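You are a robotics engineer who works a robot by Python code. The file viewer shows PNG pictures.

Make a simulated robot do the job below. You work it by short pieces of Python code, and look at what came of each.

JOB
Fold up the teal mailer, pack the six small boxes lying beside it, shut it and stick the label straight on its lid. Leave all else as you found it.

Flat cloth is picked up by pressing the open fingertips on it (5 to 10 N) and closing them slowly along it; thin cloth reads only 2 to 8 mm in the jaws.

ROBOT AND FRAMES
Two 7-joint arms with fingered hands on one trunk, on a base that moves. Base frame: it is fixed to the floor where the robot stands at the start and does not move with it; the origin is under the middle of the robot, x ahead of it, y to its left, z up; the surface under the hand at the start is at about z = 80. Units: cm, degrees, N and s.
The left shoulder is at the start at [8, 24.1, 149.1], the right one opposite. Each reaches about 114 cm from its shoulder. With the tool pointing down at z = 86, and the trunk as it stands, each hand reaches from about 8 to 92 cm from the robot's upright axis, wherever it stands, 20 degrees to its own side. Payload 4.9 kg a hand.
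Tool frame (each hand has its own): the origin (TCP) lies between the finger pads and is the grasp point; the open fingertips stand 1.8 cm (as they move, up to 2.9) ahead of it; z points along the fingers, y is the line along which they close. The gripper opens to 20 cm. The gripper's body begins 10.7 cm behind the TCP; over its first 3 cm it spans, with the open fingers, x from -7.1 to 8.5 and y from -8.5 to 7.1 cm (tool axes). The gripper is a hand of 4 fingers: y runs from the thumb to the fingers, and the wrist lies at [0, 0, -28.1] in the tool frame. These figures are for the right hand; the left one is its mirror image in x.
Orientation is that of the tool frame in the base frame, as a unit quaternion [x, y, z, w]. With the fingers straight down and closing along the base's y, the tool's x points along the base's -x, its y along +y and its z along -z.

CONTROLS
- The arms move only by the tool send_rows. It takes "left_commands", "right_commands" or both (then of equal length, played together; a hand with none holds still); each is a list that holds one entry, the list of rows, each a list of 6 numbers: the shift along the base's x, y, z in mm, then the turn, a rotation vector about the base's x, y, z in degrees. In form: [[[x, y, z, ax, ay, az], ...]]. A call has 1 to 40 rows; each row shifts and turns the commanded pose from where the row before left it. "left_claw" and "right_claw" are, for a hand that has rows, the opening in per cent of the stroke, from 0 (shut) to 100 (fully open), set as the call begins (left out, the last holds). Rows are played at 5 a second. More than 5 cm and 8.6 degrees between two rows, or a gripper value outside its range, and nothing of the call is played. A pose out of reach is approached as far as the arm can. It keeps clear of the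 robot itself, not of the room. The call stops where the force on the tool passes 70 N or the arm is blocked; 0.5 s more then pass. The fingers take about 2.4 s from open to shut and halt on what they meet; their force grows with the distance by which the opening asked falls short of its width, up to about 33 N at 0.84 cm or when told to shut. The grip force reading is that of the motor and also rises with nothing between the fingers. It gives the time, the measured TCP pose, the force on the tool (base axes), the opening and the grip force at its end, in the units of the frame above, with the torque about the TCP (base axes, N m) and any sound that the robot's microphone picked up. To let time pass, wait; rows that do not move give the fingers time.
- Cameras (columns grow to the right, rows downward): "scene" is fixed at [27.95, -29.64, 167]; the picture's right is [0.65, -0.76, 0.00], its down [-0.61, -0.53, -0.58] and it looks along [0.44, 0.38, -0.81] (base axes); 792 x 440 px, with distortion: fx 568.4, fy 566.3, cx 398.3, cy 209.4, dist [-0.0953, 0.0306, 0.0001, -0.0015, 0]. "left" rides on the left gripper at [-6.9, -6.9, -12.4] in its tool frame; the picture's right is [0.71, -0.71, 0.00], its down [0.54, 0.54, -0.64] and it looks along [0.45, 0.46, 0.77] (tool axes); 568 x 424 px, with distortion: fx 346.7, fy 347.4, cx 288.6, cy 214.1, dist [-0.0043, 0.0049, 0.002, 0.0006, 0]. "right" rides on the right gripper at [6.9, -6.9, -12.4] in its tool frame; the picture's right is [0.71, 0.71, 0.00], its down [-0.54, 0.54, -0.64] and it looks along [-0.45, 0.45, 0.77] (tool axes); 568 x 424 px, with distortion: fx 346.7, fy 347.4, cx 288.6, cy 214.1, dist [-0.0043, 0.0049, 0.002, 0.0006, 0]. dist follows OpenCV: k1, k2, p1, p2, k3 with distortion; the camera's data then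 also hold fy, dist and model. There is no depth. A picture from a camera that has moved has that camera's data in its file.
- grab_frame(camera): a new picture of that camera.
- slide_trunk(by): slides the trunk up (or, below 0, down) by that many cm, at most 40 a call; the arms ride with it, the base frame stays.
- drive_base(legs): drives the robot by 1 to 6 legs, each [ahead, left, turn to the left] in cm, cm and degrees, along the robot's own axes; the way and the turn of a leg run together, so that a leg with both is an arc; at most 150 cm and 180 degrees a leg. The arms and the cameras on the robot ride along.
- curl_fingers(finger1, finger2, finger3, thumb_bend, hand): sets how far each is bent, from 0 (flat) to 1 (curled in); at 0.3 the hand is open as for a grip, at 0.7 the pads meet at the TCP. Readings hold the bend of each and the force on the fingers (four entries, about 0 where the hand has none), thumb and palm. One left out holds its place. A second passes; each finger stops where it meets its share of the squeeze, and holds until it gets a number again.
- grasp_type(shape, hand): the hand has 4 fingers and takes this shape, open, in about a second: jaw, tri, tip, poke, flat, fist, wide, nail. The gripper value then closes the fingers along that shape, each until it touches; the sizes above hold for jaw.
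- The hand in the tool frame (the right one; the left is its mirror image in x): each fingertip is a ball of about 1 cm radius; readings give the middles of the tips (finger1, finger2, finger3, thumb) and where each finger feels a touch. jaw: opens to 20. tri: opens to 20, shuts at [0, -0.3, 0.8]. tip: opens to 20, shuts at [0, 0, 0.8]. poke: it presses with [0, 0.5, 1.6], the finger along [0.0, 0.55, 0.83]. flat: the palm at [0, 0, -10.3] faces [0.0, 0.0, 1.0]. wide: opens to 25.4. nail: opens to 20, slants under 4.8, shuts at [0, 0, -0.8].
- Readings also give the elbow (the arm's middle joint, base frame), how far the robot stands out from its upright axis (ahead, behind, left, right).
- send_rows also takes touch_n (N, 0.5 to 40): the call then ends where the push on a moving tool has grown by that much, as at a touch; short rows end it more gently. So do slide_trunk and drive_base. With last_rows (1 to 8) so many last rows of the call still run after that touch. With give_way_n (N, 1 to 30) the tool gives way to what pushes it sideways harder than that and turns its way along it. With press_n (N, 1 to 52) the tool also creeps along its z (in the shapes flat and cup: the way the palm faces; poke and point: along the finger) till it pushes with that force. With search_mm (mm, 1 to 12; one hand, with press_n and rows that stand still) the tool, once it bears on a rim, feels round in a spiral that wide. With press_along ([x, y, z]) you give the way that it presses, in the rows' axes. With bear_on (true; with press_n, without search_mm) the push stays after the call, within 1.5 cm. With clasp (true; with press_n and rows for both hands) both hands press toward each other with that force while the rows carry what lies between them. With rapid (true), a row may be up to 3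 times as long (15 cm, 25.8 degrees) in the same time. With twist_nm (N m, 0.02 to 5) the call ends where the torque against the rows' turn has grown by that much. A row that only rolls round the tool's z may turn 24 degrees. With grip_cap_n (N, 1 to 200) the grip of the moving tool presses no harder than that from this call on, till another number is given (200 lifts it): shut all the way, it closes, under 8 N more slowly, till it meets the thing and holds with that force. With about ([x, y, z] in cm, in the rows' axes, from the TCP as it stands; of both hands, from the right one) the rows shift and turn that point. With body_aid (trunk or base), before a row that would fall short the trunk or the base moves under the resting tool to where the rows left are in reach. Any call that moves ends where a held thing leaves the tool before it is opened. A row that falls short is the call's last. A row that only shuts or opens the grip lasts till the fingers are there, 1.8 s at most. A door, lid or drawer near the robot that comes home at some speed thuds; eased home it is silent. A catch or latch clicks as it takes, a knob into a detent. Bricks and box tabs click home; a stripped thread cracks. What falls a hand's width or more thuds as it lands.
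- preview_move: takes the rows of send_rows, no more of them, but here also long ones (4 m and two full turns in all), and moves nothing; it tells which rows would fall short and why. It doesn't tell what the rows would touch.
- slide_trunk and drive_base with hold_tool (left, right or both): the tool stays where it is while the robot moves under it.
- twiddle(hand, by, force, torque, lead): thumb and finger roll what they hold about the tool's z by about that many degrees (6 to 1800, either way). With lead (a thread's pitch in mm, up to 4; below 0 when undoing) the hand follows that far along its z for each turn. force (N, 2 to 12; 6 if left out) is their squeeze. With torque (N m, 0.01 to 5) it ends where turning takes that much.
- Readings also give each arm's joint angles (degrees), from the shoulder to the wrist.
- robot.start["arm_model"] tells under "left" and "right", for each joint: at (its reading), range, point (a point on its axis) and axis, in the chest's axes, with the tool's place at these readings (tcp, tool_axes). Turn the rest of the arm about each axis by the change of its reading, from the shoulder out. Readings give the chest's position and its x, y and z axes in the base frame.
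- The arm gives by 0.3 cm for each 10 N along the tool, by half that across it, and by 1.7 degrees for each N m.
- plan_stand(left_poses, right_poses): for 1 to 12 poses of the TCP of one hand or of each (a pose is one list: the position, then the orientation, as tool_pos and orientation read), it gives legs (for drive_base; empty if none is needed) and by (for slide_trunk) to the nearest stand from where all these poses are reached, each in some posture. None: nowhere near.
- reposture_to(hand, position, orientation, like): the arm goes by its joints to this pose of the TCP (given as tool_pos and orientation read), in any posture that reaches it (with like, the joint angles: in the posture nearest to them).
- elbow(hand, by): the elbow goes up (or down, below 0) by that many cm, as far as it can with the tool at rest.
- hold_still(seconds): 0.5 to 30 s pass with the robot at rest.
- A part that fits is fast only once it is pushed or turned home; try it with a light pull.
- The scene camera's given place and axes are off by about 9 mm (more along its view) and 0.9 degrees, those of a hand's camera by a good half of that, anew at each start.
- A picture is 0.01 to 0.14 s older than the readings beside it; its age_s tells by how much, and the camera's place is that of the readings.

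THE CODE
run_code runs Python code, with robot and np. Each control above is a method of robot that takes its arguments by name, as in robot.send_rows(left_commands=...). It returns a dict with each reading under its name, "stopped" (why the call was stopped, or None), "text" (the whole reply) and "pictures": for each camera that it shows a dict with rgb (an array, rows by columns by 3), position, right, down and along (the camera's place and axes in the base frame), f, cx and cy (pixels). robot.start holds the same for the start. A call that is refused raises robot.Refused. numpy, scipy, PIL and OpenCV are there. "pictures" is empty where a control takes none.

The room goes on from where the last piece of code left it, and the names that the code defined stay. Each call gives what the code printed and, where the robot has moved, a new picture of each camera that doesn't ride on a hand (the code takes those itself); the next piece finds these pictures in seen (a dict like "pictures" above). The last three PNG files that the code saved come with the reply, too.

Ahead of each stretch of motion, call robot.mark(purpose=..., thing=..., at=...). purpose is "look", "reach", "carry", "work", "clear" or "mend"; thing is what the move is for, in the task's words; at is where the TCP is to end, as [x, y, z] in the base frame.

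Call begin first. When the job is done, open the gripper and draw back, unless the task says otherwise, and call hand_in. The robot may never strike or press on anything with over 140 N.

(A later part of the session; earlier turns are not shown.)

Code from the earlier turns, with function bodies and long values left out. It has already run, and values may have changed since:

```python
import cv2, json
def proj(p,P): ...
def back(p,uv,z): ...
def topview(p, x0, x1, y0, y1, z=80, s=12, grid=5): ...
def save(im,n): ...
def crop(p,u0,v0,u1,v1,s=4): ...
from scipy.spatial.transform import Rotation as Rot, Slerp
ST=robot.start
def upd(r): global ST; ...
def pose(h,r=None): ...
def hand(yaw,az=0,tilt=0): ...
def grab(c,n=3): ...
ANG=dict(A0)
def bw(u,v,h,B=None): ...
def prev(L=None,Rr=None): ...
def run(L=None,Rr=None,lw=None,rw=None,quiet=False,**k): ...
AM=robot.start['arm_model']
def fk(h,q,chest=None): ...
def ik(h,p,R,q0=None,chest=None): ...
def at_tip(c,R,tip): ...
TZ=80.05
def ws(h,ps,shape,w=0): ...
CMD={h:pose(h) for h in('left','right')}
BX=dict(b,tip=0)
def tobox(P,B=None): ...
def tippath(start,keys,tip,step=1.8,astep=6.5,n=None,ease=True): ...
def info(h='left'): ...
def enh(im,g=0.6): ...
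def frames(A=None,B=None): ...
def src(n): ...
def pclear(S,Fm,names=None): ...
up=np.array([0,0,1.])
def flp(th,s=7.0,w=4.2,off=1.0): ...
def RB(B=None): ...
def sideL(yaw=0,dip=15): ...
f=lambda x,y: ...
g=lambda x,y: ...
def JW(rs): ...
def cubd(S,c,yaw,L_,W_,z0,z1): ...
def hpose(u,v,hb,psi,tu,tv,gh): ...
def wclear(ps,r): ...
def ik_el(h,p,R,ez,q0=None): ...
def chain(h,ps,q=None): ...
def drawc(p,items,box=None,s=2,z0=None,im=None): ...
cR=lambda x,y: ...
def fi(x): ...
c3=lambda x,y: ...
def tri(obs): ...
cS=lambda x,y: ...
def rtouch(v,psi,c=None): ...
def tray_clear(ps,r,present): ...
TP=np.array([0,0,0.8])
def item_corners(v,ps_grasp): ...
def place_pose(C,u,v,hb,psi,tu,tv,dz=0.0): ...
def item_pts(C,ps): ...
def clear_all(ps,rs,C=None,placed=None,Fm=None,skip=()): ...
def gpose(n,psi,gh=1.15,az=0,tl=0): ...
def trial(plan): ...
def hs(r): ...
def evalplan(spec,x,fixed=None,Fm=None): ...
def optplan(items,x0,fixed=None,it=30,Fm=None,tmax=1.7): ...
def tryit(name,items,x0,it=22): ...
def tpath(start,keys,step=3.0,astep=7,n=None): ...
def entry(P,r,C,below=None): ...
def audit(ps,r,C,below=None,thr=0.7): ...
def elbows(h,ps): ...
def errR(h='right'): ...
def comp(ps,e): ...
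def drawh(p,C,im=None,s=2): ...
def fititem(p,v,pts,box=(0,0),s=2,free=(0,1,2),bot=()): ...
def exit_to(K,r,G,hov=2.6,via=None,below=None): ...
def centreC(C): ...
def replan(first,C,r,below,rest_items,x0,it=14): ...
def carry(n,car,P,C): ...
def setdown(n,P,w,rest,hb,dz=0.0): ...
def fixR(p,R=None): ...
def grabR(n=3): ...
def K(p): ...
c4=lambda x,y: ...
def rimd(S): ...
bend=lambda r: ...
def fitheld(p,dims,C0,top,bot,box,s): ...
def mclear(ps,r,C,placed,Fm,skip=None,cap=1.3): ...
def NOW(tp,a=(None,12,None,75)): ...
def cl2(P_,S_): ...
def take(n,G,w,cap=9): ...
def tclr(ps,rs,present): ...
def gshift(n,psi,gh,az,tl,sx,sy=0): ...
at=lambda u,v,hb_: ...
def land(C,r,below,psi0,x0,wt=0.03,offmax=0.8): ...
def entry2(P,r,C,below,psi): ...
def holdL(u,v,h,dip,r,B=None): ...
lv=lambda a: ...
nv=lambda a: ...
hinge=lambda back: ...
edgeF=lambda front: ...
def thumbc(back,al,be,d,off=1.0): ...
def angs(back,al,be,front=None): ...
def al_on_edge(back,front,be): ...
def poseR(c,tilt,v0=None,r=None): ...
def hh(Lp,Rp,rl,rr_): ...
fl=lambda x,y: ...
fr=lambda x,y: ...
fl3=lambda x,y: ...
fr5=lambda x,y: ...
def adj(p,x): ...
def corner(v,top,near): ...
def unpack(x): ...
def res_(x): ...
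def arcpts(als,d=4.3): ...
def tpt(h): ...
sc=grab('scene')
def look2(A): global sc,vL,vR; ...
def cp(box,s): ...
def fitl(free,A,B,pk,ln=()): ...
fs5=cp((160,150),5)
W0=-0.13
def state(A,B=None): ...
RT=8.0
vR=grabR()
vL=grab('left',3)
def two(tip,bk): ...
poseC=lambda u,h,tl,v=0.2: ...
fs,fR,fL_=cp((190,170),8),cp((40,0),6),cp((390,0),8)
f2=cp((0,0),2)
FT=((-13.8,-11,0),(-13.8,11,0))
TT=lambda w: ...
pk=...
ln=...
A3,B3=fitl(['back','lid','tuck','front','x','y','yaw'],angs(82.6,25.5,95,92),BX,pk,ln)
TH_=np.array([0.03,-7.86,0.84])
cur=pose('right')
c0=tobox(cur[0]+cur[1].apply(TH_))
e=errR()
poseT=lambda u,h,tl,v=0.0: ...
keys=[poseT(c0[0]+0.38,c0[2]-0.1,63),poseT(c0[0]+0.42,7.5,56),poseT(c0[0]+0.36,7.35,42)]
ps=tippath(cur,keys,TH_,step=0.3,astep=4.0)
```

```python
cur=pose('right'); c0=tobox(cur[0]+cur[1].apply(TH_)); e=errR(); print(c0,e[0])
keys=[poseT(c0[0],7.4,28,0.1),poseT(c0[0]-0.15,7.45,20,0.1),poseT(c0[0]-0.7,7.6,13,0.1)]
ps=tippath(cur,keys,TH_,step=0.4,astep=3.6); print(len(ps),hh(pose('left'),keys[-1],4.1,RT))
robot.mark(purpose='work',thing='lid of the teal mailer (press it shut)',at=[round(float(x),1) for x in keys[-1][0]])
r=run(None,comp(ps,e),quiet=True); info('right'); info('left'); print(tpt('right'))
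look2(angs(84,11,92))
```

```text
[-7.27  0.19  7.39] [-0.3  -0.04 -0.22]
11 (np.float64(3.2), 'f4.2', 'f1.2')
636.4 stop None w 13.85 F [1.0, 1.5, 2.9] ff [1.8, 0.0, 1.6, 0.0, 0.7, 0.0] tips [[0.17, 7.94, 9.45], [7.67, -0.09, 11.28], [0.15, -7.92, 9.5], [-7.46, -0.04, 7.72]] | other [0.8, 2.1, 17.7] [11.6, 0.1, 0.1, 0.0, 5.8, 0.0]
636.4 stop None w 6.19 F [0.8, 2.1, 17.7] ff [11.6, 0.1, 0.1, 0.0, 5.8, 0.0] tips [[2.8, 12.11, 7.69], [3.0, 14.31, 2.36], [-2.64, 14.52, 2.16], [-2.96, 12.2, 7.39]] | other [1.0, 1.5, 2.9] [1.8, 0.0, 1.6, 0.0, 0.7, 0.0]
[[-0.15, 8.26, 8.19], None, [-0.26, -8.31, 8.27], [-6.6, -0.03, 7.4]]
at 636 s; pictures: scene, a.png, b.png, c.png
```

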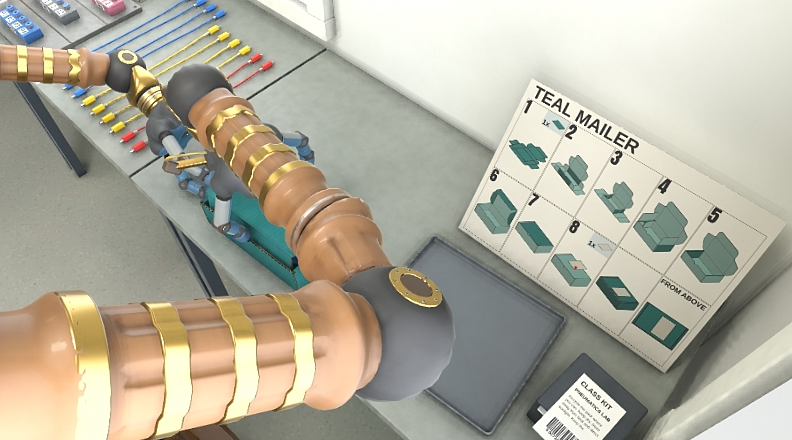

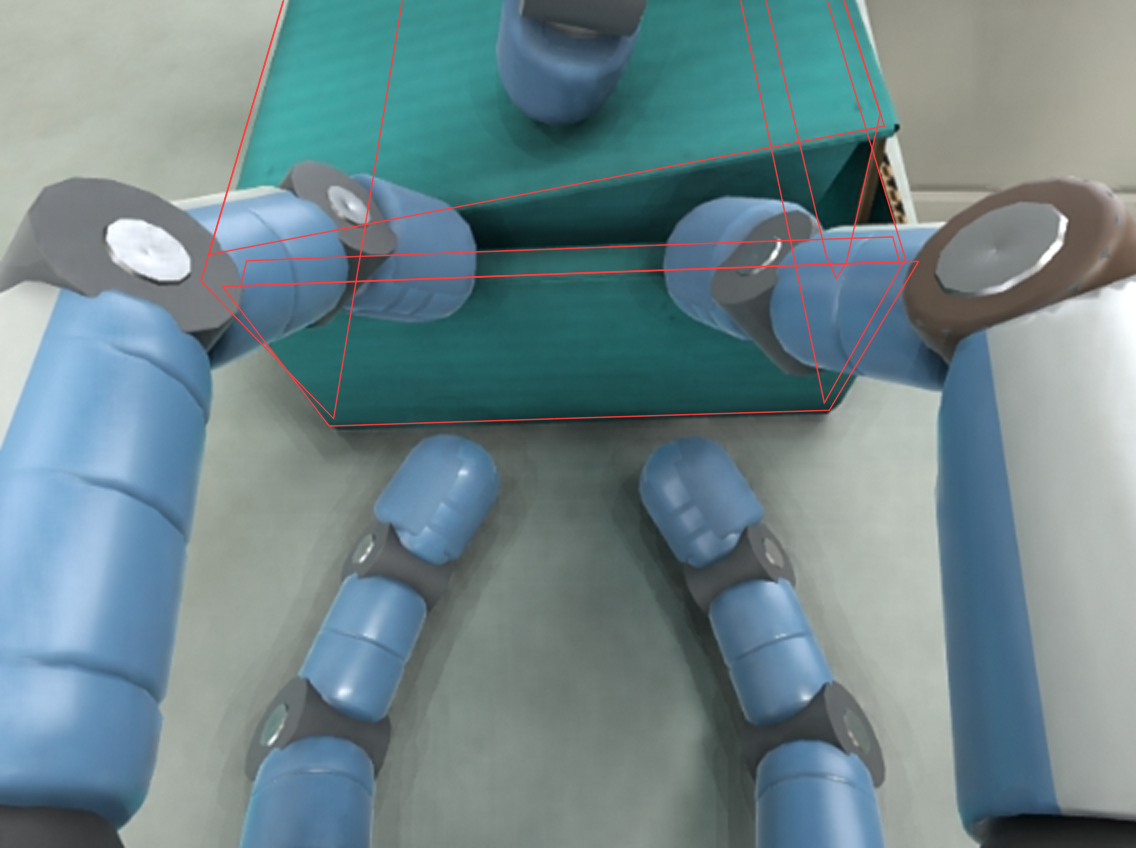

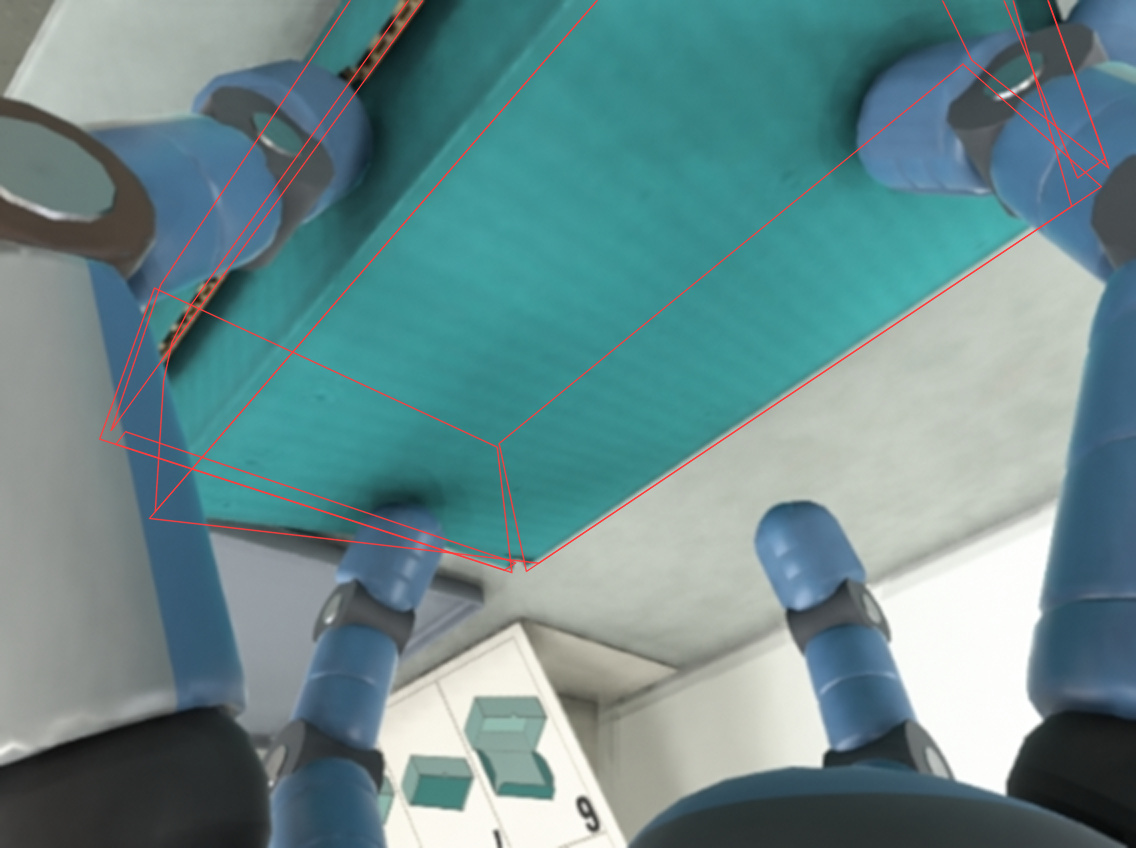

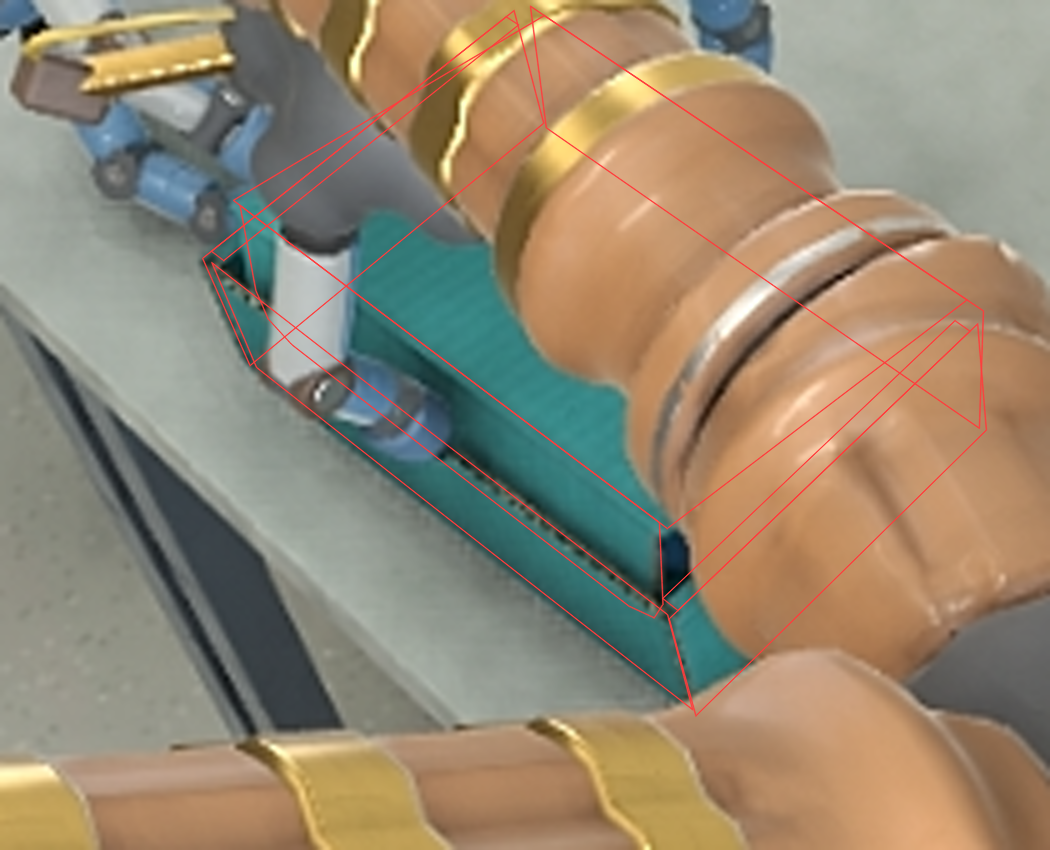

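```python
cur=pose('right'); e=errR(); pM=lambda u,h,tl:at_tip(bw(u,0,h),hand(BX['yaw'],BX['yaw'],tl),TP); print(TP,tobox(cur[0]+cur[1].apply(TP)),e[0])
keys=[pM(-1.2,9.15,9),pM(-2.7,8.55,5),pM(-3.1,8.05,4)]
ps=tippath(cur,keys,TP,step=0.7,astep=3.0)
r=run(None,comp(ps,e),quiet=True); info('right'); print(tpt('right'))
r=upd(robot.send_rows(right_commands=[[[0]*6]*4],press_n=8,press_along=[0,0,-1])); CMD['right']=pose('right'); info('right'); print(tpt('right'),r['text'][:0])
look2(angs(88,0,88))
```

```text
[0.  0.  0.8] [ 0.01 -0.07  9.44] [ 0.03 -0.16 -0.19]
638.3 stop None w 13.98 F [0.2, -0.3, 2.7] ff [1.4, 0.0, 1.3, 0.0, 0.0, 0.0] tips [[-3.06, 7.94, 7.87], [4.78, -0.08, 8.38], [-3.02, -8.04, 7.86], [-11.03, -0.06, 7.45]] | other [-0.4, 1.9, 18.4] [13.3, 0.1, 0.0, 0.0, 4.0, 0.0]
[[-3.49, 8.21, 6.79], None, [-3.5, -8.32, 6.76], None]
639.3 stop None w 14.04 F [1.4, 1.5, 8.5] ff [3.8, 0.1, 4.7, 0.0, 0.0, 0.0] tips [[-3.17, 8.1, 7.87], [4.66, 0.08, 8.41], [-3.13, -7.88, 7.86], [-11.14, 0.11, 7.43]] | other [0.9, 2.4, 18.8] [11.4, 0.0, 0.0, 0.1, 6.4, 0.0]
[[-3.74, 8.43, 6.8], None, [-3.68, -8.12, 6.76], None]
at 639 s; pictures: scene, a.png, b.png, c.png
```

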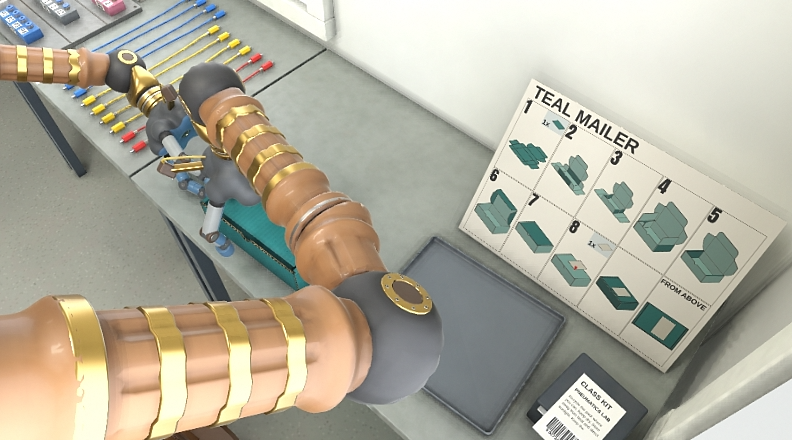

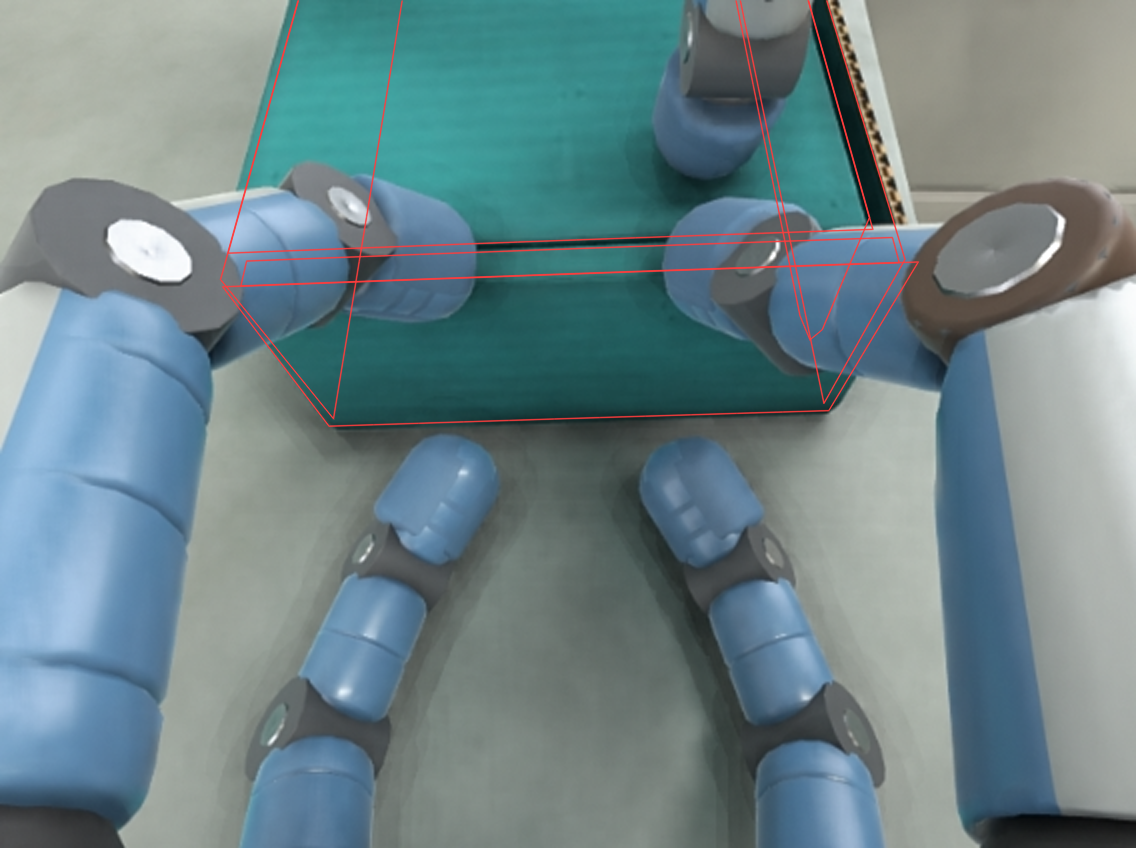

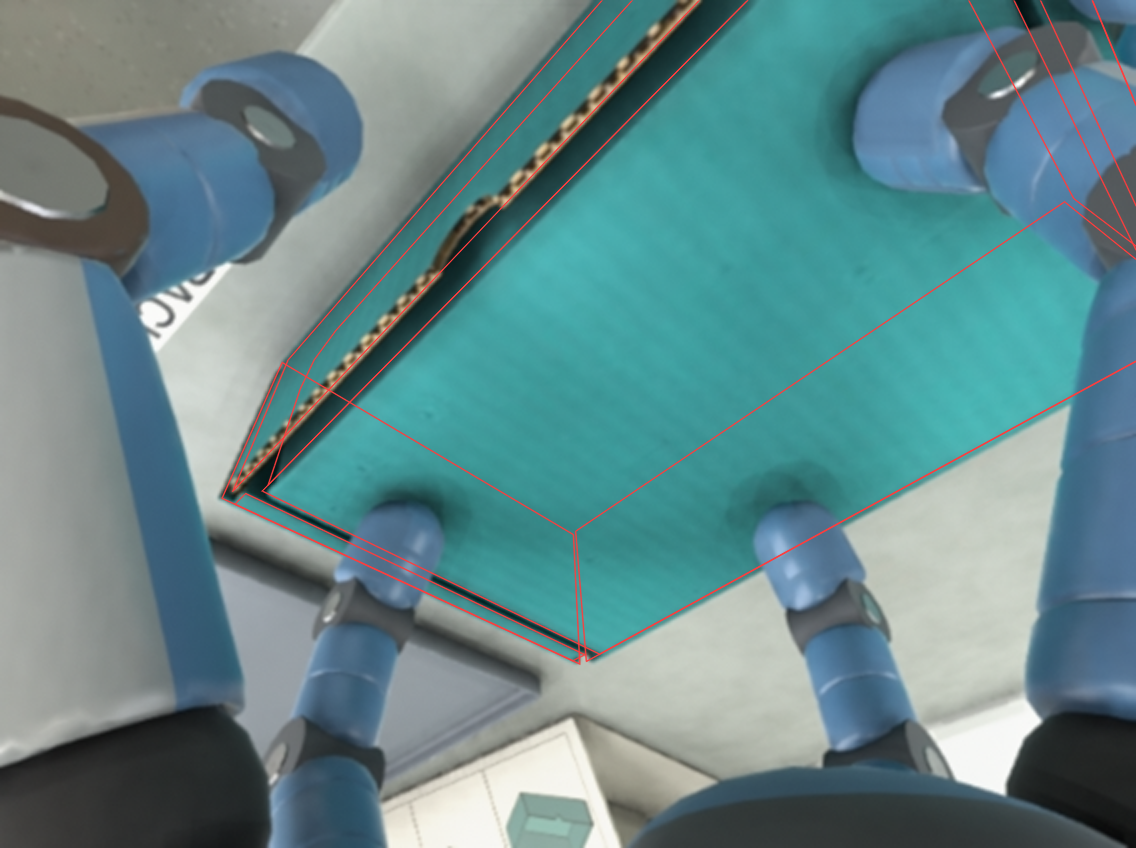

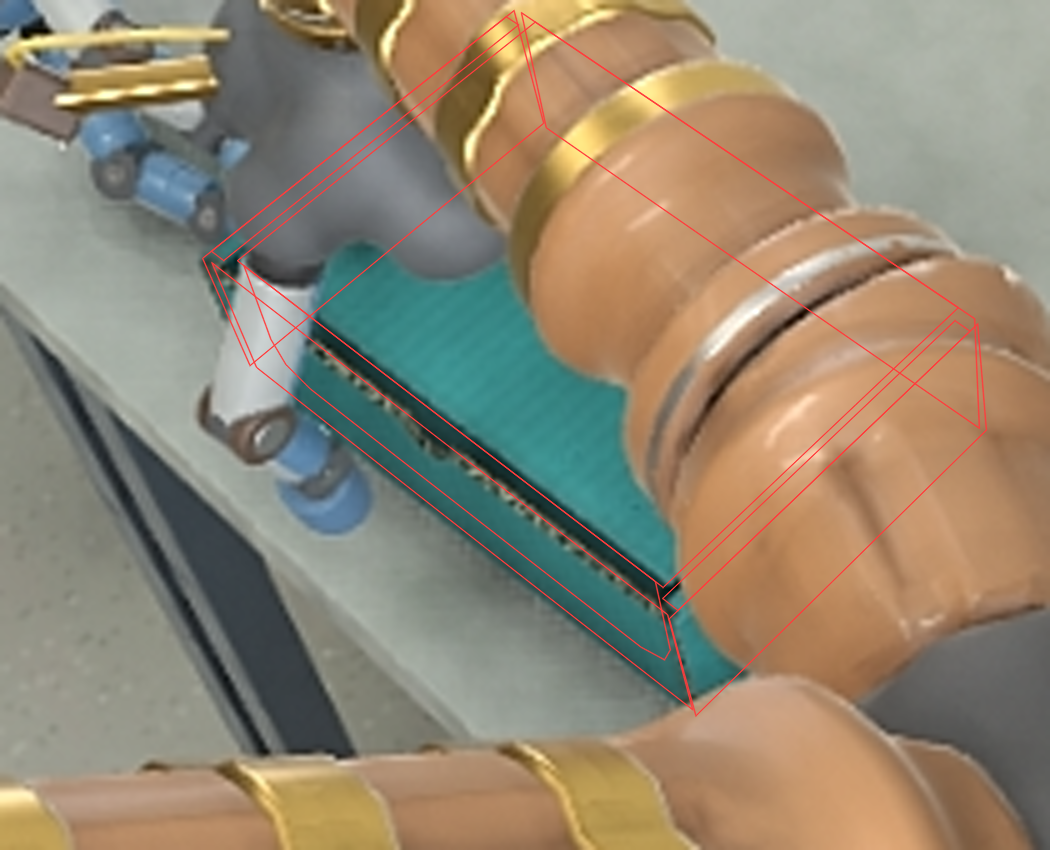

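```python
sc=grab('scene',5); save(crop(sc,510,335,670,440,7),'a.png'); save(crop(sc,540,220,720,370,6),'b.png'); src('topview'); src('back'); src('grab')
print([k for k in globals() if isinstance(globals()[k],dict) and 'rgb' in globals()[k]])
```

```text
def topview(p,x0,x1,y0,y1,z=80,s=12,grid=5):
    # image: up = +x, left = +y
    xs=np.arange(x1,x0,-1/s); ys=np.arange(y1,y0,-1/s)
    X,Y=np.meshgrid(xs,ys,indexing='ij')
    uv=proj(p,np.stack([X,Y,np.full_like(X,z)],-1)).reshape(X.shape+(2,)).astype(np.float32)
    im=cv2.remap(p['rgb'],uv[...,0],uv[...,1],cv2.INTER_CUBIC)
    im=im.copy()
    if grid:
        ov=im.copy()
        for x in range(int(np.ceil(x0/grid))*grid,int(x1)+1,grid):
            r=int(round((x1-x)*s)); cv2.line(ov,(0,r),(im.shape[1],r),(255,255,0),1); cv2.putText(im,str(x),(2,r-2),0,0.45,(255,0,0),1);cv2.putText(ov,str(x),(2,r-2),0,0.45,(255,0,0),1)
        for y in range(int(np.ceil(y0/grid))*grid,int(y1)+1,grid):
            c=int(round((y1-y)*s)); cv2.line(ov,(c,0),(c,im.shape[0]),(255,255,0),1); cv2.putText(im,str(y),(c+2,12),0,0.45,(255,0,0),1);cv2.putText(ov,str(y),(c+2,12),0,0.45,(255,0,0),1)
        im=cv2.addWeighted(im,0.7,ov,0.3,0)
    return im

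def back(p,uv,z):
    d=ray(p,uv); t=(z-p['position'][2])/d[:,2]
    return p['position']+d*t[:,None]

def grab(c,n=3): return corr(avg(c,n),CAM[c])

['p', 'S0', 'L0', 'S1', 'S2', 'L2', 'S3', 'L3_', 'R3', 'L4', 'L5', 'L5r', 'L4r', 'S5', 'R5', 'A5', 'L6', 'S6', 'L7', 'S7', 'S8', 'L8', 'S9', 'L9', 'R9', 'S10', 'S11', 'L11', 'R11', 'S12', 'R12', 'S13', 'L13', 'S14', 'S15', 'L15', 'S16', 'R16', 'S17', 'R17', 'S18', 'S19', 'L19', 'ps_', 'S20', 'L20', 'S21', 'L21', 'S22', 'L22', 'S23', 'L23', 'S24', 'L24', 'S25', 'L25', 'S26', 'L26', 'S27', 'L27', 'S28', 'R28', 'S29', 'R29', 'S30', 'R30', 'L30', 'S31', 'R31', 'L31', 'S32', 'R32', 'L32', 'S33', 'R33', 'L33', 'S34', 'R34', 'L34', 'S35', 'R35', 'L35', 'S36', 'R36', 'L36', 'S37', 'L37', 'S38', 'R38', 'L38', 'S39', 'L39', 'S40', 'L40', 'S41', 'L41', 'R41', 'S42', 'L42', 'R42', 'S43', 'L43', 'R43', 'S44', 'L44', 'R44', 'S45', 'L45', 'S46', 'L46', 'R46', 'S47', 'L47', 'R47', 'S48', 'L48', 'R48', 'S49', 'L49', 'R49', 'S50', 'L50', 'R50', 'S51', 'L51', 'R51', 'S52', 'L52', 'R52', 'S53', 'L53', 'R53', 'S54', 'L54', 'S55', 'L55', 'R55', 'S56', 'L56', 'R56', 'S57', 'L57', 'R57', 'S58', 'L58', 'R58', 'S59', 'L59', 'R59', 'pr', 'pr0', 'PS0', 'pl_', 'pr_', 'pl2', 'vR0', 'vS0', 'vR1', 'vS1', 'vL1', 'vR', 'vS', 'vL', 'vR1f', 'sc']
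at 639 s; pictures: a.png, b.png
```

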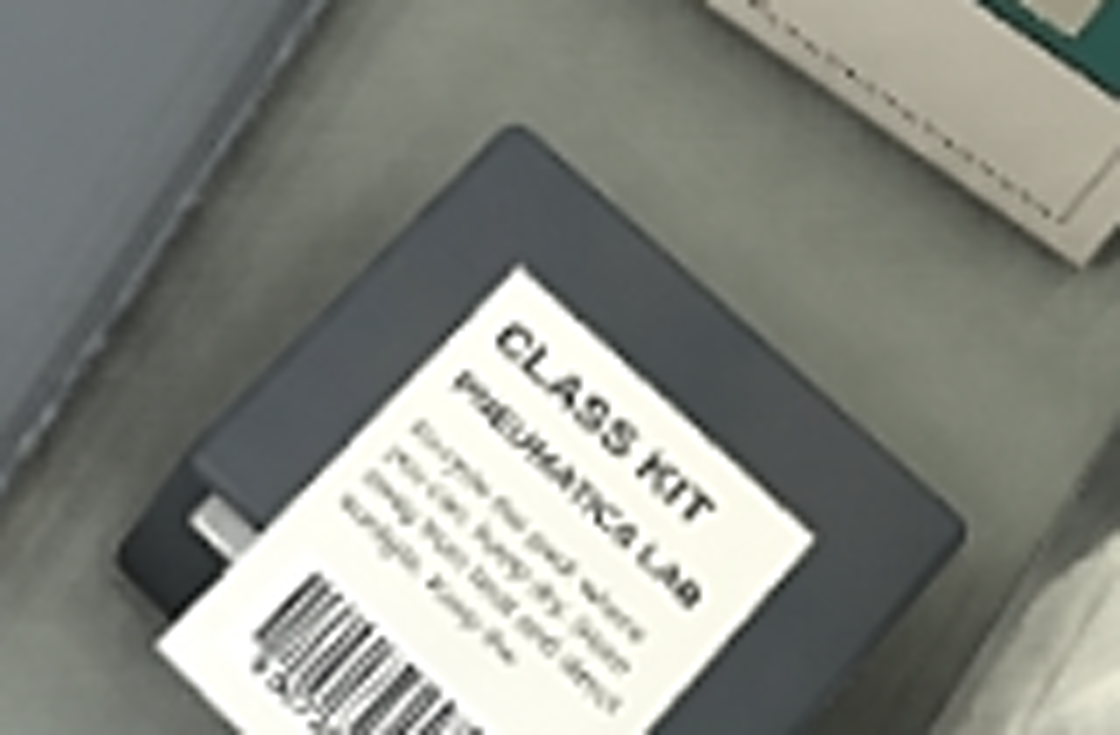

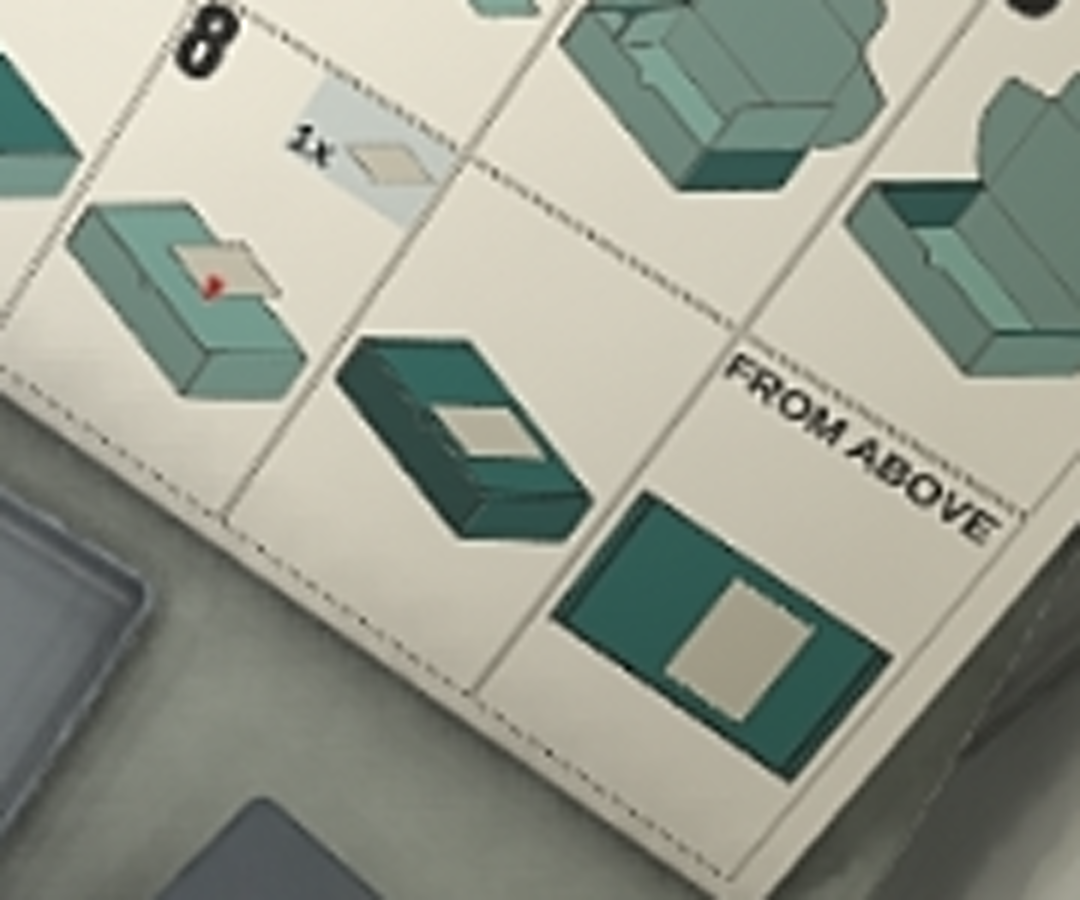

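```python
cand=[]
Lp=np.array([58,-34.5,87.4])
allp={k:v for k,v in globals().items() if isinstance(v,dict) and 'rgb' in v}
for c in ('left','right'):
    if c in robot.start['pictures']: allp['start_'+c]=robot.start['pictures'][c]
for k,v in allp.items():
    if v['rgb'].shape[1]==792: continue
    try:
        uv=proj(v,Lp)[0]; d=Lp-np.array(v['position'])
        if 0<uv[0]<568 and 0<uv[1]<424 and d@np.array(v['along'])>0: cand.append((k,uv.round(0),round(np.linalg.norm(d)),np.round(v['position'])))
    except Exception as e: print(k,e)
for c in cand: print(c)
```

```text
('L19', array([191.,  18.]), 100, array([62., 65., 83.]))
('L20', array([186.,  17.]), 95, array([63., 60., 83.]))
('L23', array([269., 116.]), 97, array([44., 61., 88.]))
('L24', array([264., 147.]), 97, array([42., 61., 86.]))
('L26', array([261.,   8.]), 102, array([43., 66., 88.]))
('L27', array([261.,   8.]), 102, array([42., 66., 88.]))
('L30', array([261.,   8.]), 102, array([42., 66., 88.]))
('L31', array([238.,   4.]), 96, array([ 26.,  54., 103.]))
('L32', array([238.,   4.]), 96, array([ 26.,  54., 103.]))
('L33', array([241.,   9.]), 85, array([ 34.,  45., 102.]))
('L35', array([259.,  38.]), 86, array([ 41.,  49., 100.]))
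('L37', array([350.,  32.]), 96, array([ 47.,  57., 115.]))
('L38', array([348.,  32.]), 96, array([ 47.,  57., 114.]))
('L39', array([358.,   7.]), 101, array([ 52.,  63., 114.]))
('L40', array([115.,  94.]), 102, array([34., 65., 83.]))
at 639 s; pictures: none, as the robot has not moved
```

```python
fs=cp((510,335),7)
for z in (86.8,87.4,88.0):
    Q=back(sc,np.array([fs(519,263),fs(817,537),fs(156,651),fs(515,118),fs(972,528),fs(190,452)]),z); print(z,Q[:,:2].round(2).tolist(),'W',np.linalg.norm(Q[0]-Q[1]).round(2),'L',np.linalg.norm(Q[0]-Q[2]).round(2),'yaw',np.degrees(np.arctan2(*(Q[0]-Q[2])[[1,0]])).round(1),np.degrees(np.arctan2(*(Q[0]-Q[1])[[1,0]])).round(1))
print('foot',back(sc,np.array([fs(113,560)]),TZ).round(2))
fc=cp((540,220),6); src_=np.float32([fc(643,490),fc(893,655),fc(792,785),fc(552,614)]); dst=np.float32([[7.6,11.62],[7.6,-11.62],[-7.6,-11.62],[-7.6,11.62]])
Hh=cv2.getPerspectiveTransform(src_,dst); print(cv2.perspectiveTransform(np.float32([[fc(738,577),fc(815,629),fc(742,722),fc(665,671)]]),Hh).round(2))
save(topview(sc,50,76,-48,-24,87.4,30),'a.png'); print(ST['right_joint angles'],ST['right_elbow'])
```

```text
86.8 [[68.51, -31.3], [67.51, -38.99], [56.9, -29.98], [71.24, -29.55], [69.75, -41.36], [60.66, -28.26]] W 7.75 L 11.69 yaw -6.5 82.6
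87.4 [[68.21, -31.28], [67.22, -38.91], [56.68, -29.98], [70.92, -29.55], [69.44, -41.27], [60.41, -28.27]] W 7.69 L 11.6 yaw -6.5 82.6
88.0 [[67.9, -31.27], [66.92, -38.84], [56.46, -29.97], [70.59, -29.55], [69.13, -41.18], [60.17, -28.28]] W 7.63 L 11.51 yaw -6.5 82.6
foot [[ 60.34 -28.23  80.05]]
[[[ 5.68  1.27]
  [ 5.62 -5.87]
  [-5.48 -5.76]
  [-5.74  1.42]]]
[28.2, 53.9, -102.5, 101.1, 48.3, -85.5, 75.2] [41.82, -15.96, 121.72]
at 639 s; pictures: a.png
```

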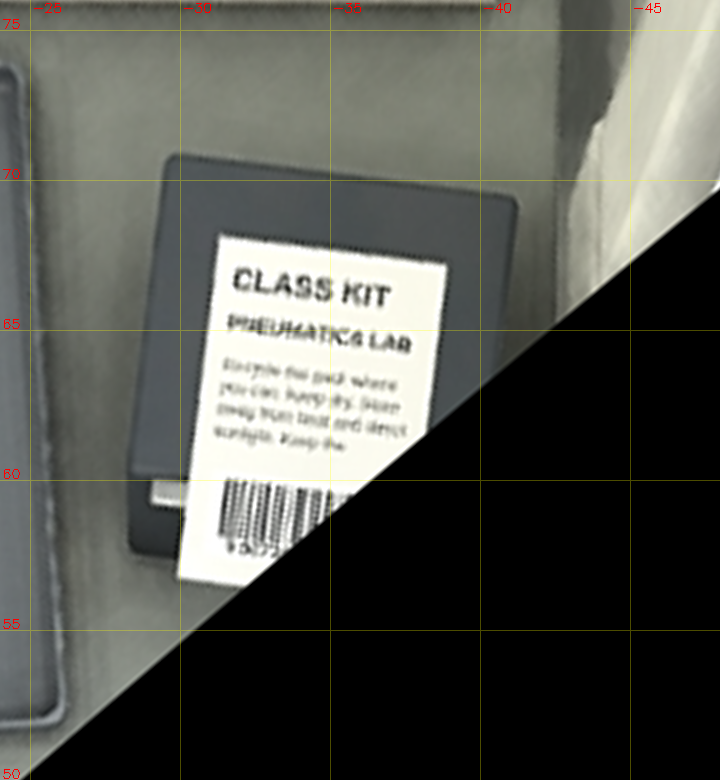

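```python
LYAW=-6.8; LN=np.array([56.22,-33.8,87.45])
def handF(yaw,dip,roll=0):
    "fingers toward azimuth yaw, dipped; camera on top; thumb and finger1 above, finger2 and finger3 below"
    R=hand(yaw-135,yaw,90-dip); return Rot.from_rotvec(R.apply([0,0,1])*np.radians(roll))*R
def poseF(c,yaw,dip,roll=0): return at_tip(c,handF(yaw,dip,roll),TP)
ld=np.array([np.cos(np.radians(LYAW)),np.sin(np.radians(LYAW)),0])
pre=poseF(LN-ld*4.5+up*0.3,LYAW,4); print(pre[0],pre[1].apply([6.9,-6.9,-12.4]).round(1))
cur=pose('right'); Rm1=hand(-20,0,10); Rm2=hand(-70,-10,35); Rm3=hand(-120,LYAW,68)
keys=[(cur[0]+up*3.5,cur[1]),at_tip([53.5,15,96],Rm1,TP),at_tip([50,-6,97],Rm2,TP),at_tip([47.5,-26,92],Rm3,TP),pre]
ps=tippath(cur,keys,TP,step=3.4,astep=7); c_=chain('right',ps); print(len(ps))
for q,c in list(zip(ps,c_))[::2]+[(ps[-1],c_[-1])]:
    S,lab=ws('right',q,JW([4]*4)); print(q[0].round(0),c[0].round(0),round(c[1],2),c[2].round(0),'ymin',(S[:,1]-S[:,3]).min().round(0),'zmin',(S[:,2]-S[:,3]).min().round(1))
pv=prev(None,ps)
```

```text
[ 50.96 -33.17  87.81] [-11.6   1.4  10.6]
29
[56. 24. 91.] [  28.   55. -101.  102.   50.  -87.   76.] 0.0 [ 42. -16. 123.] ymin 16.0 zmin 88.5
[55. 22. 95.] [  32.   55. -100.  109.   48.  -92.   85.] 0.0 [ 41. -18. 123.] ymin 14.0 zmin 92.3
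[54. 16. 97.] [  43.   54. -103.  119.   43.  -95.   95.] 0.0 [ 37. -24. 122.] ymin 8.0 zmin 94.2
[53. 11. 97.] [  54.   53. -109.  126.   35.  -94.  103.] 0.0 [ 32. -28. 121.] ymin 3.0 zmin 94.4
[52.  6. 97.] [  65.   53. -116.  132.   27.  -92.  110.] 0.0 [ 26. -32. 120.] ymin -1.0 zmin 94.5
[51.  1. 98.] [  76.   53. -123.  136.   18.  -88.  118.] 0.0 [ 20. -35. 120.] ymin -5.0 zmin 94.5
[50. -3. 98.] [  87.   54. -129.  138.    9.  -84.  125.] 0.0 [ 14. -37. 121.] ymin -11.0 zmin 94.2
[49. -8. 98.] [  98.   56. -135.  139.    2.  -75.  133.] 0.0 [  6. -38. 122.] ymin -16.0 zmin 93.6
[ 48. -12.  97.] [ 107.   62. -141.  138.   -6.  -59.  145.] 0.0 [ -0. -39. 125.] ymin -20.0 zmin 92.4
[ 48. -17.  96.] [ 107.   69. -147.  133.  -22.  -48.  172.] 0.0 [ -1. -42. 130.] ymin -25.0 zmin 90.7
[ 47. -21.  94.] [ 107.   69. -142.  130.  -14.  -46.  172.] 5.86 [ -1. -42. 130.] ymin -29.0 zmin 88.8
[ 47. -25.  93.] [ 107.   68. -136.  123.   -4.  -37.  172.] 11.23 [ -1. -42. 130.] ymin -32.0 zmin 87.1
[ 47. -28.  91.] [ 107.   70. -134.  107.   11.   -7.  172.] 14.87 [ -1. -43. 131.] ymin -35.0 zmin 85.3
[ 49. -31.  89.] [ 107.   62. -147.   95.   87.   42.   98.] 4.3 [ -1. -39. 125.] ymin -38.0 zmin 83.1
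[ 51. -33.  88.] [ 107.   57. -147.   87.   77.   49.  112.] 2.41 [  0. -37. 122.] ymin -39.0 zmin 81.6
[ 51. -33.  88.] [ 107.   57. -147.   87.   77.   49.  112.] 2.41 [  0. -37. 122.] ymin -39.0 zmin 81.6
every row is in reach
right fingertips at the last pose, as now bent (base frame): [[51.5, -39.0, 93.2], [50.7, -38.9, 82.0], [52.0, -27.8, 82.0], [52.8, -27.8, 93.1]]
at 639 s; pictures: scene
```

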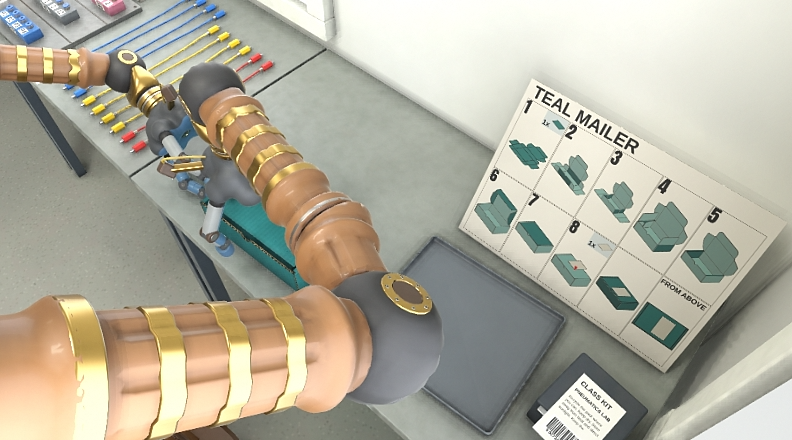

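```python
rng=np.random.default_rng(0); RG=np.array(AM['right']['range'])
def sols(p,R,chest=None,n=24,h='right'):
    out=[]; rg=np.array(AM[h]['range'])
    for i in range(n):
        q0=rng.uniform(rg[:,0]*0.8,rg[:,1]*0.8); q0[3]=100
        q,e=ik(h,p,R,q0,chest)
        if e<0.05: out.append((q,fk(h,q,chest)[2][3],np.minimum(q-rg[:,0],rg[:,1]-q).min()))
    return sorted(out,key=lambda o:-o[1][1])
ch=np.array(ST['chest position'])
for nm,dch in [('here',[0,0,0]),('trunk-15',[0,0,-15]),('back15',[-15,0,0])]:
  for yw in (LYAW,-30):
    G=poseF(LN+ld*1.0,yw,4); o=sols(*G,ch+dch); print(nm,yw,len(o))
    for q,el,m in o[::max(1,len(o)//6)]: print('    ',q.round(0),el.round(0),round(m))
```

```text
here -6.8 24
     [ -42.   25.  130.   85. -110.   76. -155.] [ 23.   6. 107.] 17
     [ 80. -11. -19.  85.  93. -53.  29.] [  9.   3. 104.] 27
     [  40.  -11.   11.   85.  -78.   45. -153.] [  5.  -0. 104.] 19
     [  26.  -12.   21.   85.  -74.   42. -154.] [  3.  -1. 104.] 18
     [   4.   56.  144.   85.   20. -109.   -6.] [ 43.  -8. 121.] 3
     [-36. -29.  50.  85. -14.  22. 169.] [ -5. -16. 109.] 3
here -30 22
     [-55.  35. 140.  91.  82. -52.  15.] [ 24.  15. 111.] 7
     [-37.  45. 142.  91.  69. -67.  11.] [ 33.  13. 115.] 5
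     [ 88. -22. -31.  91. 105. -29.  13.] [ 10.  11. 106.] 19
     [  84.  -21.  -29.   91.  -73.   27. -168.] [  9.  11. 106.] 4
     [ 40. -17.  -3.  91. -31.  14. 164.] [  2.   4. 105.] 8
     [ 22. -17.   8.  91.  -3.  12. 140.] [ -0.   1. 105.] 32
     [-20. -23.  32.  91.  61.  21.  89.] [ -4.  -9. 106.] 43
     [  96.   51. -146.   91.  113.   70.   86.] [  7. -35. 118.] 1
trunk-15 -6.8 24
     [107. -20. -38. 110.  72. -65.  51.] [14.  8. 91.] 0
     [ 67. -14. -10. 110.  78. -52.  55.] [ 6.  4. 90.] 37
     [  -5.   65.  138.  110.   25. -115.    9.] [ 48.  -2. 113.] 0
     [  0. -20.  39. 110.  89. -31.  59.] [-4. -5. 91.] 37
     [-37. -39.  51. 110. 151.  -5.  13.] [-11. -21.  98.] 13
     [-50. -51.  49. 110.  77.  14.  97.] [-10. -30. 103.] 15
trunk-15 -30 22
     [-55.  45. 137. 115.  63. -56.  35.] [ 28.  20. 100.] 10
     [-86.  30. 145. 115.  66. -33.  51.] [12. 17. 93.] 2
     [-18.  71. 147. 115.  45. -91.   9.] [ 48.   8. 116.] 0
     [  29.  -21.    4.  115. -157.    9.  -67.] [-2.  3. 91.] 7
     [ 14. -22.  14. 115. 164.   8. -24.] [-4. -0. 91.] 0
     [-22. -29.  35. 115. 118.  21.  34.] [ -8. -12.  93.] 32
     [ -74.  -60.   40.  115.  -60.  -66. -112.] [  1. -39. 109.] 6
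     [  89.   71. -147.  115.  -51.  -82. -100.] [ 11. -44. 116.] 0
back15 -6.8 23
     [-24.  31. 108.  72.  64. -66.  19.] [ 15.   3. 110.] 39
     [ 15.   3.  25.  72. 105. -35.  23.] [ -1.  -6. 105.] 59
     [ 46.   3.  -8.  72. 108. -33.  22.] [ -2.  -7. 105.] 56
     [  74.    4.  -39.   72.  -69.   31. -159.] [ -2.  -8. 105.] 13
     [-89.  -5. 121.  72. 115. -29.  19.] [ -3.  -9. 105.] 18
     [  8.  63. 147.  72.  11. -92. -14.] [ 31. -10. 125.] 0
     [-73. -19.  85.  72. 160. -19.  -8.] [ -7. -17. 107.] 4
     [-82. -36.  68.  72.  52.  25. 122.] [ -6. -27. 112.] 25
back15 -30 21
     [-43.  33. 115.  75.  88. -37.   5.] [ 13.  10. 111.] 32
     [107.  -4. -78.  75.   8.  12. 124.] [ -2.  -2. 104.] 0
     [ 47.  -1. -23.  75.  29.  13. 107.] [ -3.  -4. 104.] 60
     [ 31.  -1.  -7.  75.  29.  13. 107.] [ -3.  -4. 104.] 65
     [  9.  -1.  14.  75.  30.  13. 106.] [ -3.  -4. 104.] 65
     [-32.  -1.  54.  75.  34.  13. 103.] [ -3.  -4. 104.] 65
     [ -76.  -17.   76.   75.  -99.  -28. -104.] [ -6. -15. 106.] 31
at 639 s; pictures: none, as the robot has not moved
```

```python
cur=pose('right'); lift=(cur[0]+np.array([-1,-1,7.0]),cur[1]); qa,_=ik('right',*lift)
END=poseF(LN-ld*7.5+up*3.5,LYAW,10); print(END[0])
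def simj(qa,qb,r=4,n=16):
    o=[]
    for t in np.linspace(0,1,n):
        q=qa+(qb-qa)*t; p,B,P=fk('right',q); ps_=(p,Rot.from_matrix(B)); S,lab=ws('right',ps_,JW([r]*4)); over=S[:,0]+S[:,3]>46.6
        o.append(np.r_[p,P[3],(S[over,2]-S[over,3]).min() if over.any() else 99,(S[:,1]-S[:,3]).min(),min(x.min() for x in pclear(S,frames(angs(88,0,88))).values()),hh(pose('left'),ps_,4.1,r)[0]])
    return np.array(o)
for like in ([80,-11,-19,85,93,-53,29],[45,-11,5,85,100,-45,27],[20,-15,25,90,110,-35,25],[55,0,-25,90,90,-55,35]):
    qb,e_=ik('right',*END,like); o=simj(qa,qb); print(qb.round(0),round(e_,2),'elbow',o[-1,3:6].round(0),'min elbow y',o[:,4].min().round(0),'low',o[:,6].min().round(1),'ymin',o[:,7].min().round(0),'box',o[:,8].min().round(1),'L',o[:,9].min().round(1)); print(o[::3,:3].round(0).tolist())
```

```text
[ 47.99 -32.82  91.09]
[ 80. -19.  -9. 102.  79. -63.  42.] 0.0 elbow [  7.   9. 105.] min elbow y -19.0 low 86.0 ymin -39.0 box 6.9 L 9.5
[[55.0, 23.0, 96.0], [60.0, 25.0, 101.0], [68.0, 18.0, 107.0], [72.0, 1.0, 108.0], [66.0, -19.0, 102.0], [48.0, -33.0, 91.0]]
[ 46. -20.  13. 102.  88. -51.  43.] 0.0 elbow [ -0.   5. 106.] min elbow y -17.0 low 86.0 ymin -39.0 box 6.9 L 9.1
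[[55.0, 23.0, 96.0], [59.0, 32.0, 105.0], [68.0, 27.0, 113.0], [74.0, 10.0, 114.0], [69.0, -13.0, 105.0], [48.0, -33.0, 91.0]]
[ 16. -24.  30. 102.  98. -38.  42.] 0.0 elbow [ -7.  -0. 107.] min elbow y -17.0 low 86.0 ymin -39.0 box 6.9 L 6.7
[[55.0, 23.0, 96.0], [57.0, 38.0, 108.0], [65.0, 36.0, 118.0], [73.0, 20.0, 117.0], [70.0, -6.0, 105.0], [48.0, -33.0, 91.0]]
[ 68. -19.  -1. 102.  82. -59.  42.] 0.0 elbow [  4.   8. 105.] min elbow y -18.0 low 86.0 ymin -39.0 box 6.9 L 9.5
[[55.0, 23.0, 96.0], [60.0, 27.0, 102.0], [68.0, 21.0, 109.0], [73.0, 4.0, 110.0], [68.0, -17.0, 103.0], [48.0, -33.0, 91.0]]
at 639 s; pictures: none, as the robot has not moved
```

```python
print([k for k in pv if k not in('pictures',)])
def scan(END):
    o=sols(*END,None,70); res=[]
    for qb,el,m in o:
        if m<6 or el[1]>-1 or el[1]<-30: continue
        T=np.array([fk('right',qa+(qb-qa)*t)[0] for t in np.linspace(0,1,14)]); d=(END[0]-lift[0]); d/=np.linalg.norm(d); dev=np.linalg.norm(np.cross(T-lift[0],d),axis=1).max()
        res.append((dev,qb,el,np.linalg.norm(np.diff(T,axis=0),axis=1).sum()))
    for dev,qb,el,L_ in sorted(res,key=lambda t:t[0])[:4]: print('  dev',round(dev),'len',round(L_),qb.round(0),el.round(0))
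for nm,E_ in [('near',END),('mid',poseF([54,-20,96],LYAW,25)),('mid2',poseF([53,-26,95],-3,30))]:
    print(nm); scan(E_)
```

```text
['stopped', 'text', 'every row is in reach', 'right fingertips at the last pose, as now bent (base frame)']
near
  dev 13 len 115 [ -48.  -55.   37.  102. -117.  -24.  -69.] [-13. -30. 120.]
  dev 16 len 137 [-37. -48.  40. 102.  33.  15. 134.] [-15. -23. 117.]
  dev 16 len 137 [-37. -48.  40. 102.  32.  15. 134.] [-15. -23. 117.]
  dev 16 len 140 [-40. -50.  39. 102.  43.  17. 125.] [-15. -25. 118.]
mid
  dev 17 len 115 [ -51.  -51.   37.  124.  -27.  -31. -161.] [-10. -29. 118.]
  dev 21 len 112 [-31. -41.  34. 124.  -2. -26. 161.] [-13. -18. 113.]
  dev 21 len 112 [-30. -40.  33. 124.   0. -26. 158.] [-13. -18. 113.]
  dev 26 len 105 [  2. -31.  20. 124.  30. -32. 113.] [-11.  -3. 109.]
mid2
  dev 20 len 121 [-37. -44.  45. 121.  25. -28. 141.] [-13. -22. 115.]
  dev 23 len 117 [-22. -35.  42. 121.  38. -35. 117.] [-12. -14. 111.]
  dev 27 len 110 [  0. -26.  32. 121.  44. -45.  99.] [ -8.  -5. 107.]
  dev 45 len 133 [ -24.  -36.   43.  121. -143.   34.  -60.] [-12. -15. 111.]
at 639 s; pictures: none, as the robot has not moved
```

```python
cur=pose('right')
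for Mp,Mr,ez in [([61,4,97],hand(-45,-15,50),106),([59,0,96],hand(-55,-15,50),105),([63,6,97],hand(-60,-10,62),104)]:
    M=at_tip(Mp,Mr,TP); sl=Slerp([0,1],Rot.concatenate([cur[1],Mr]))
    p1=tippath(cur,[(cur[0]+up*3.0,cur[1]),at_tip([57.5,17,95.5],sl(0.3),TP),M],TP,step=3.4,astep=7.3); c1=chain('right',p1); q=c1[-1][0]
    print('stage1',len(p1),q.round(0),c1[-1][2].round(0))
    for z in np.linspace(c1[-1][2][2],ez,6): q,e_=ik_el('right',*M,z,q)
    print('  swivel',q.round(0),round(e_,2),fk('right',q)[2][3].round(0))
    sl=Slerp([0,1],Rot.concatenate([Mr,pre[1]]))
    p2=tippath(M,[at_tip([52,-20,94],sl(0.65),TP),at_tip([49.5,-30.5,89.5],sl(0.95),TP),pre],TP,step=3.4,astep=7.3); c2=chain('right',p2,q)
    for c in c2[::4]+[c2[-1]]: print('     ',c[0].round(0),round(c[1],2),c[2].round(0))
```

```text
stage1 13 [  61.   51. -125.  125.  -11.  -91.  121.] [ 27. -30. 119.]
  swivel [ 104.   20. -137.  125.  -26.  -78.   82.] 0.0 [  8. -15. 106.]
      [ 106.   23. -139.  126.  -24.  -76.   87.] 0.0 [  7. -17. 107.]
      [ 107.   47. -143.  129.  -25.  -56.  130.] 0.0 [  2. -33. 116.]
      [ 107.   61. -145.  126.  -36.  -43.  172.] 3.36 [ -0. -39. 124.]
      [ 107.   65. -132.  114.   -5.  -19.  172.] 14.13 [ -0. -41. 128.]
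      [ 107.   58. -147.   88.   77.   48.  110.] 3.54 [ -0. -38. 122.]
      [ 107.   57. -147.   87.   77.   49.  112.] 2.41 [  0. -37. 122.]
stage1 14 [  72.   50. -130.  127.  -14.  -86.  127.] [ 22. -32. 118.]
  swivel [ 107.   27. -140.  127.  -23.  -76.   95.] 0.17 [  6. -20. 108.]
      [ 107.   30. -140.  128.  -22.  -73.  101.] 0.0 [  5. -22. 109.]
      [ 107.   51. -144.  129.  -28.  -53.  145.] 0.0 [  1. -35. 118.]
      [ 107.   60. -142.  126.  -28.  -43.  172.] 6.13 [ -0. -39. 124.]
      [ 107.   65. -147.  106.   97.   38.   77.] 5.07 [ -1. -40. 127.]
      [ 107.   57. -147.   87.   77.   49.  112.] 2.41 [  0. -37. 122.]
      [ 107.   57. -147.   87.   77.   49.  112.] 2.41 [  0. -37. 122.]
stage1 15 [  70.   41. -130.  120.  -31.  -80.  134.] [ 21. -27. 114.]
  swivel [ 107.   22. -144.  120.  -38.  -64.  109.] 0.11 [  7. -16. 106.]
      [ 107.   26. -145.  121.  -37.  -63.  115.] 0.0 [  6. -19. 107.]
      [  96.   54. -147.  124.  -45.  -59.  171.] 0.39 [  7. -37. 120.]
      [ 107.   58. -140.  125.  -28.  -45.  172.] 9.75 [  0. -38. 122.]
      [ 107.   62. -147.   98.   87.   42.   92.] 5.64 [ -1. -39. 125.]
      [ 107.   57. -147.   87.   77.   49.  112.] 2.41 [  0. -37. 122.]
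at 639 s; pictures: none, as the robot has not moved
```

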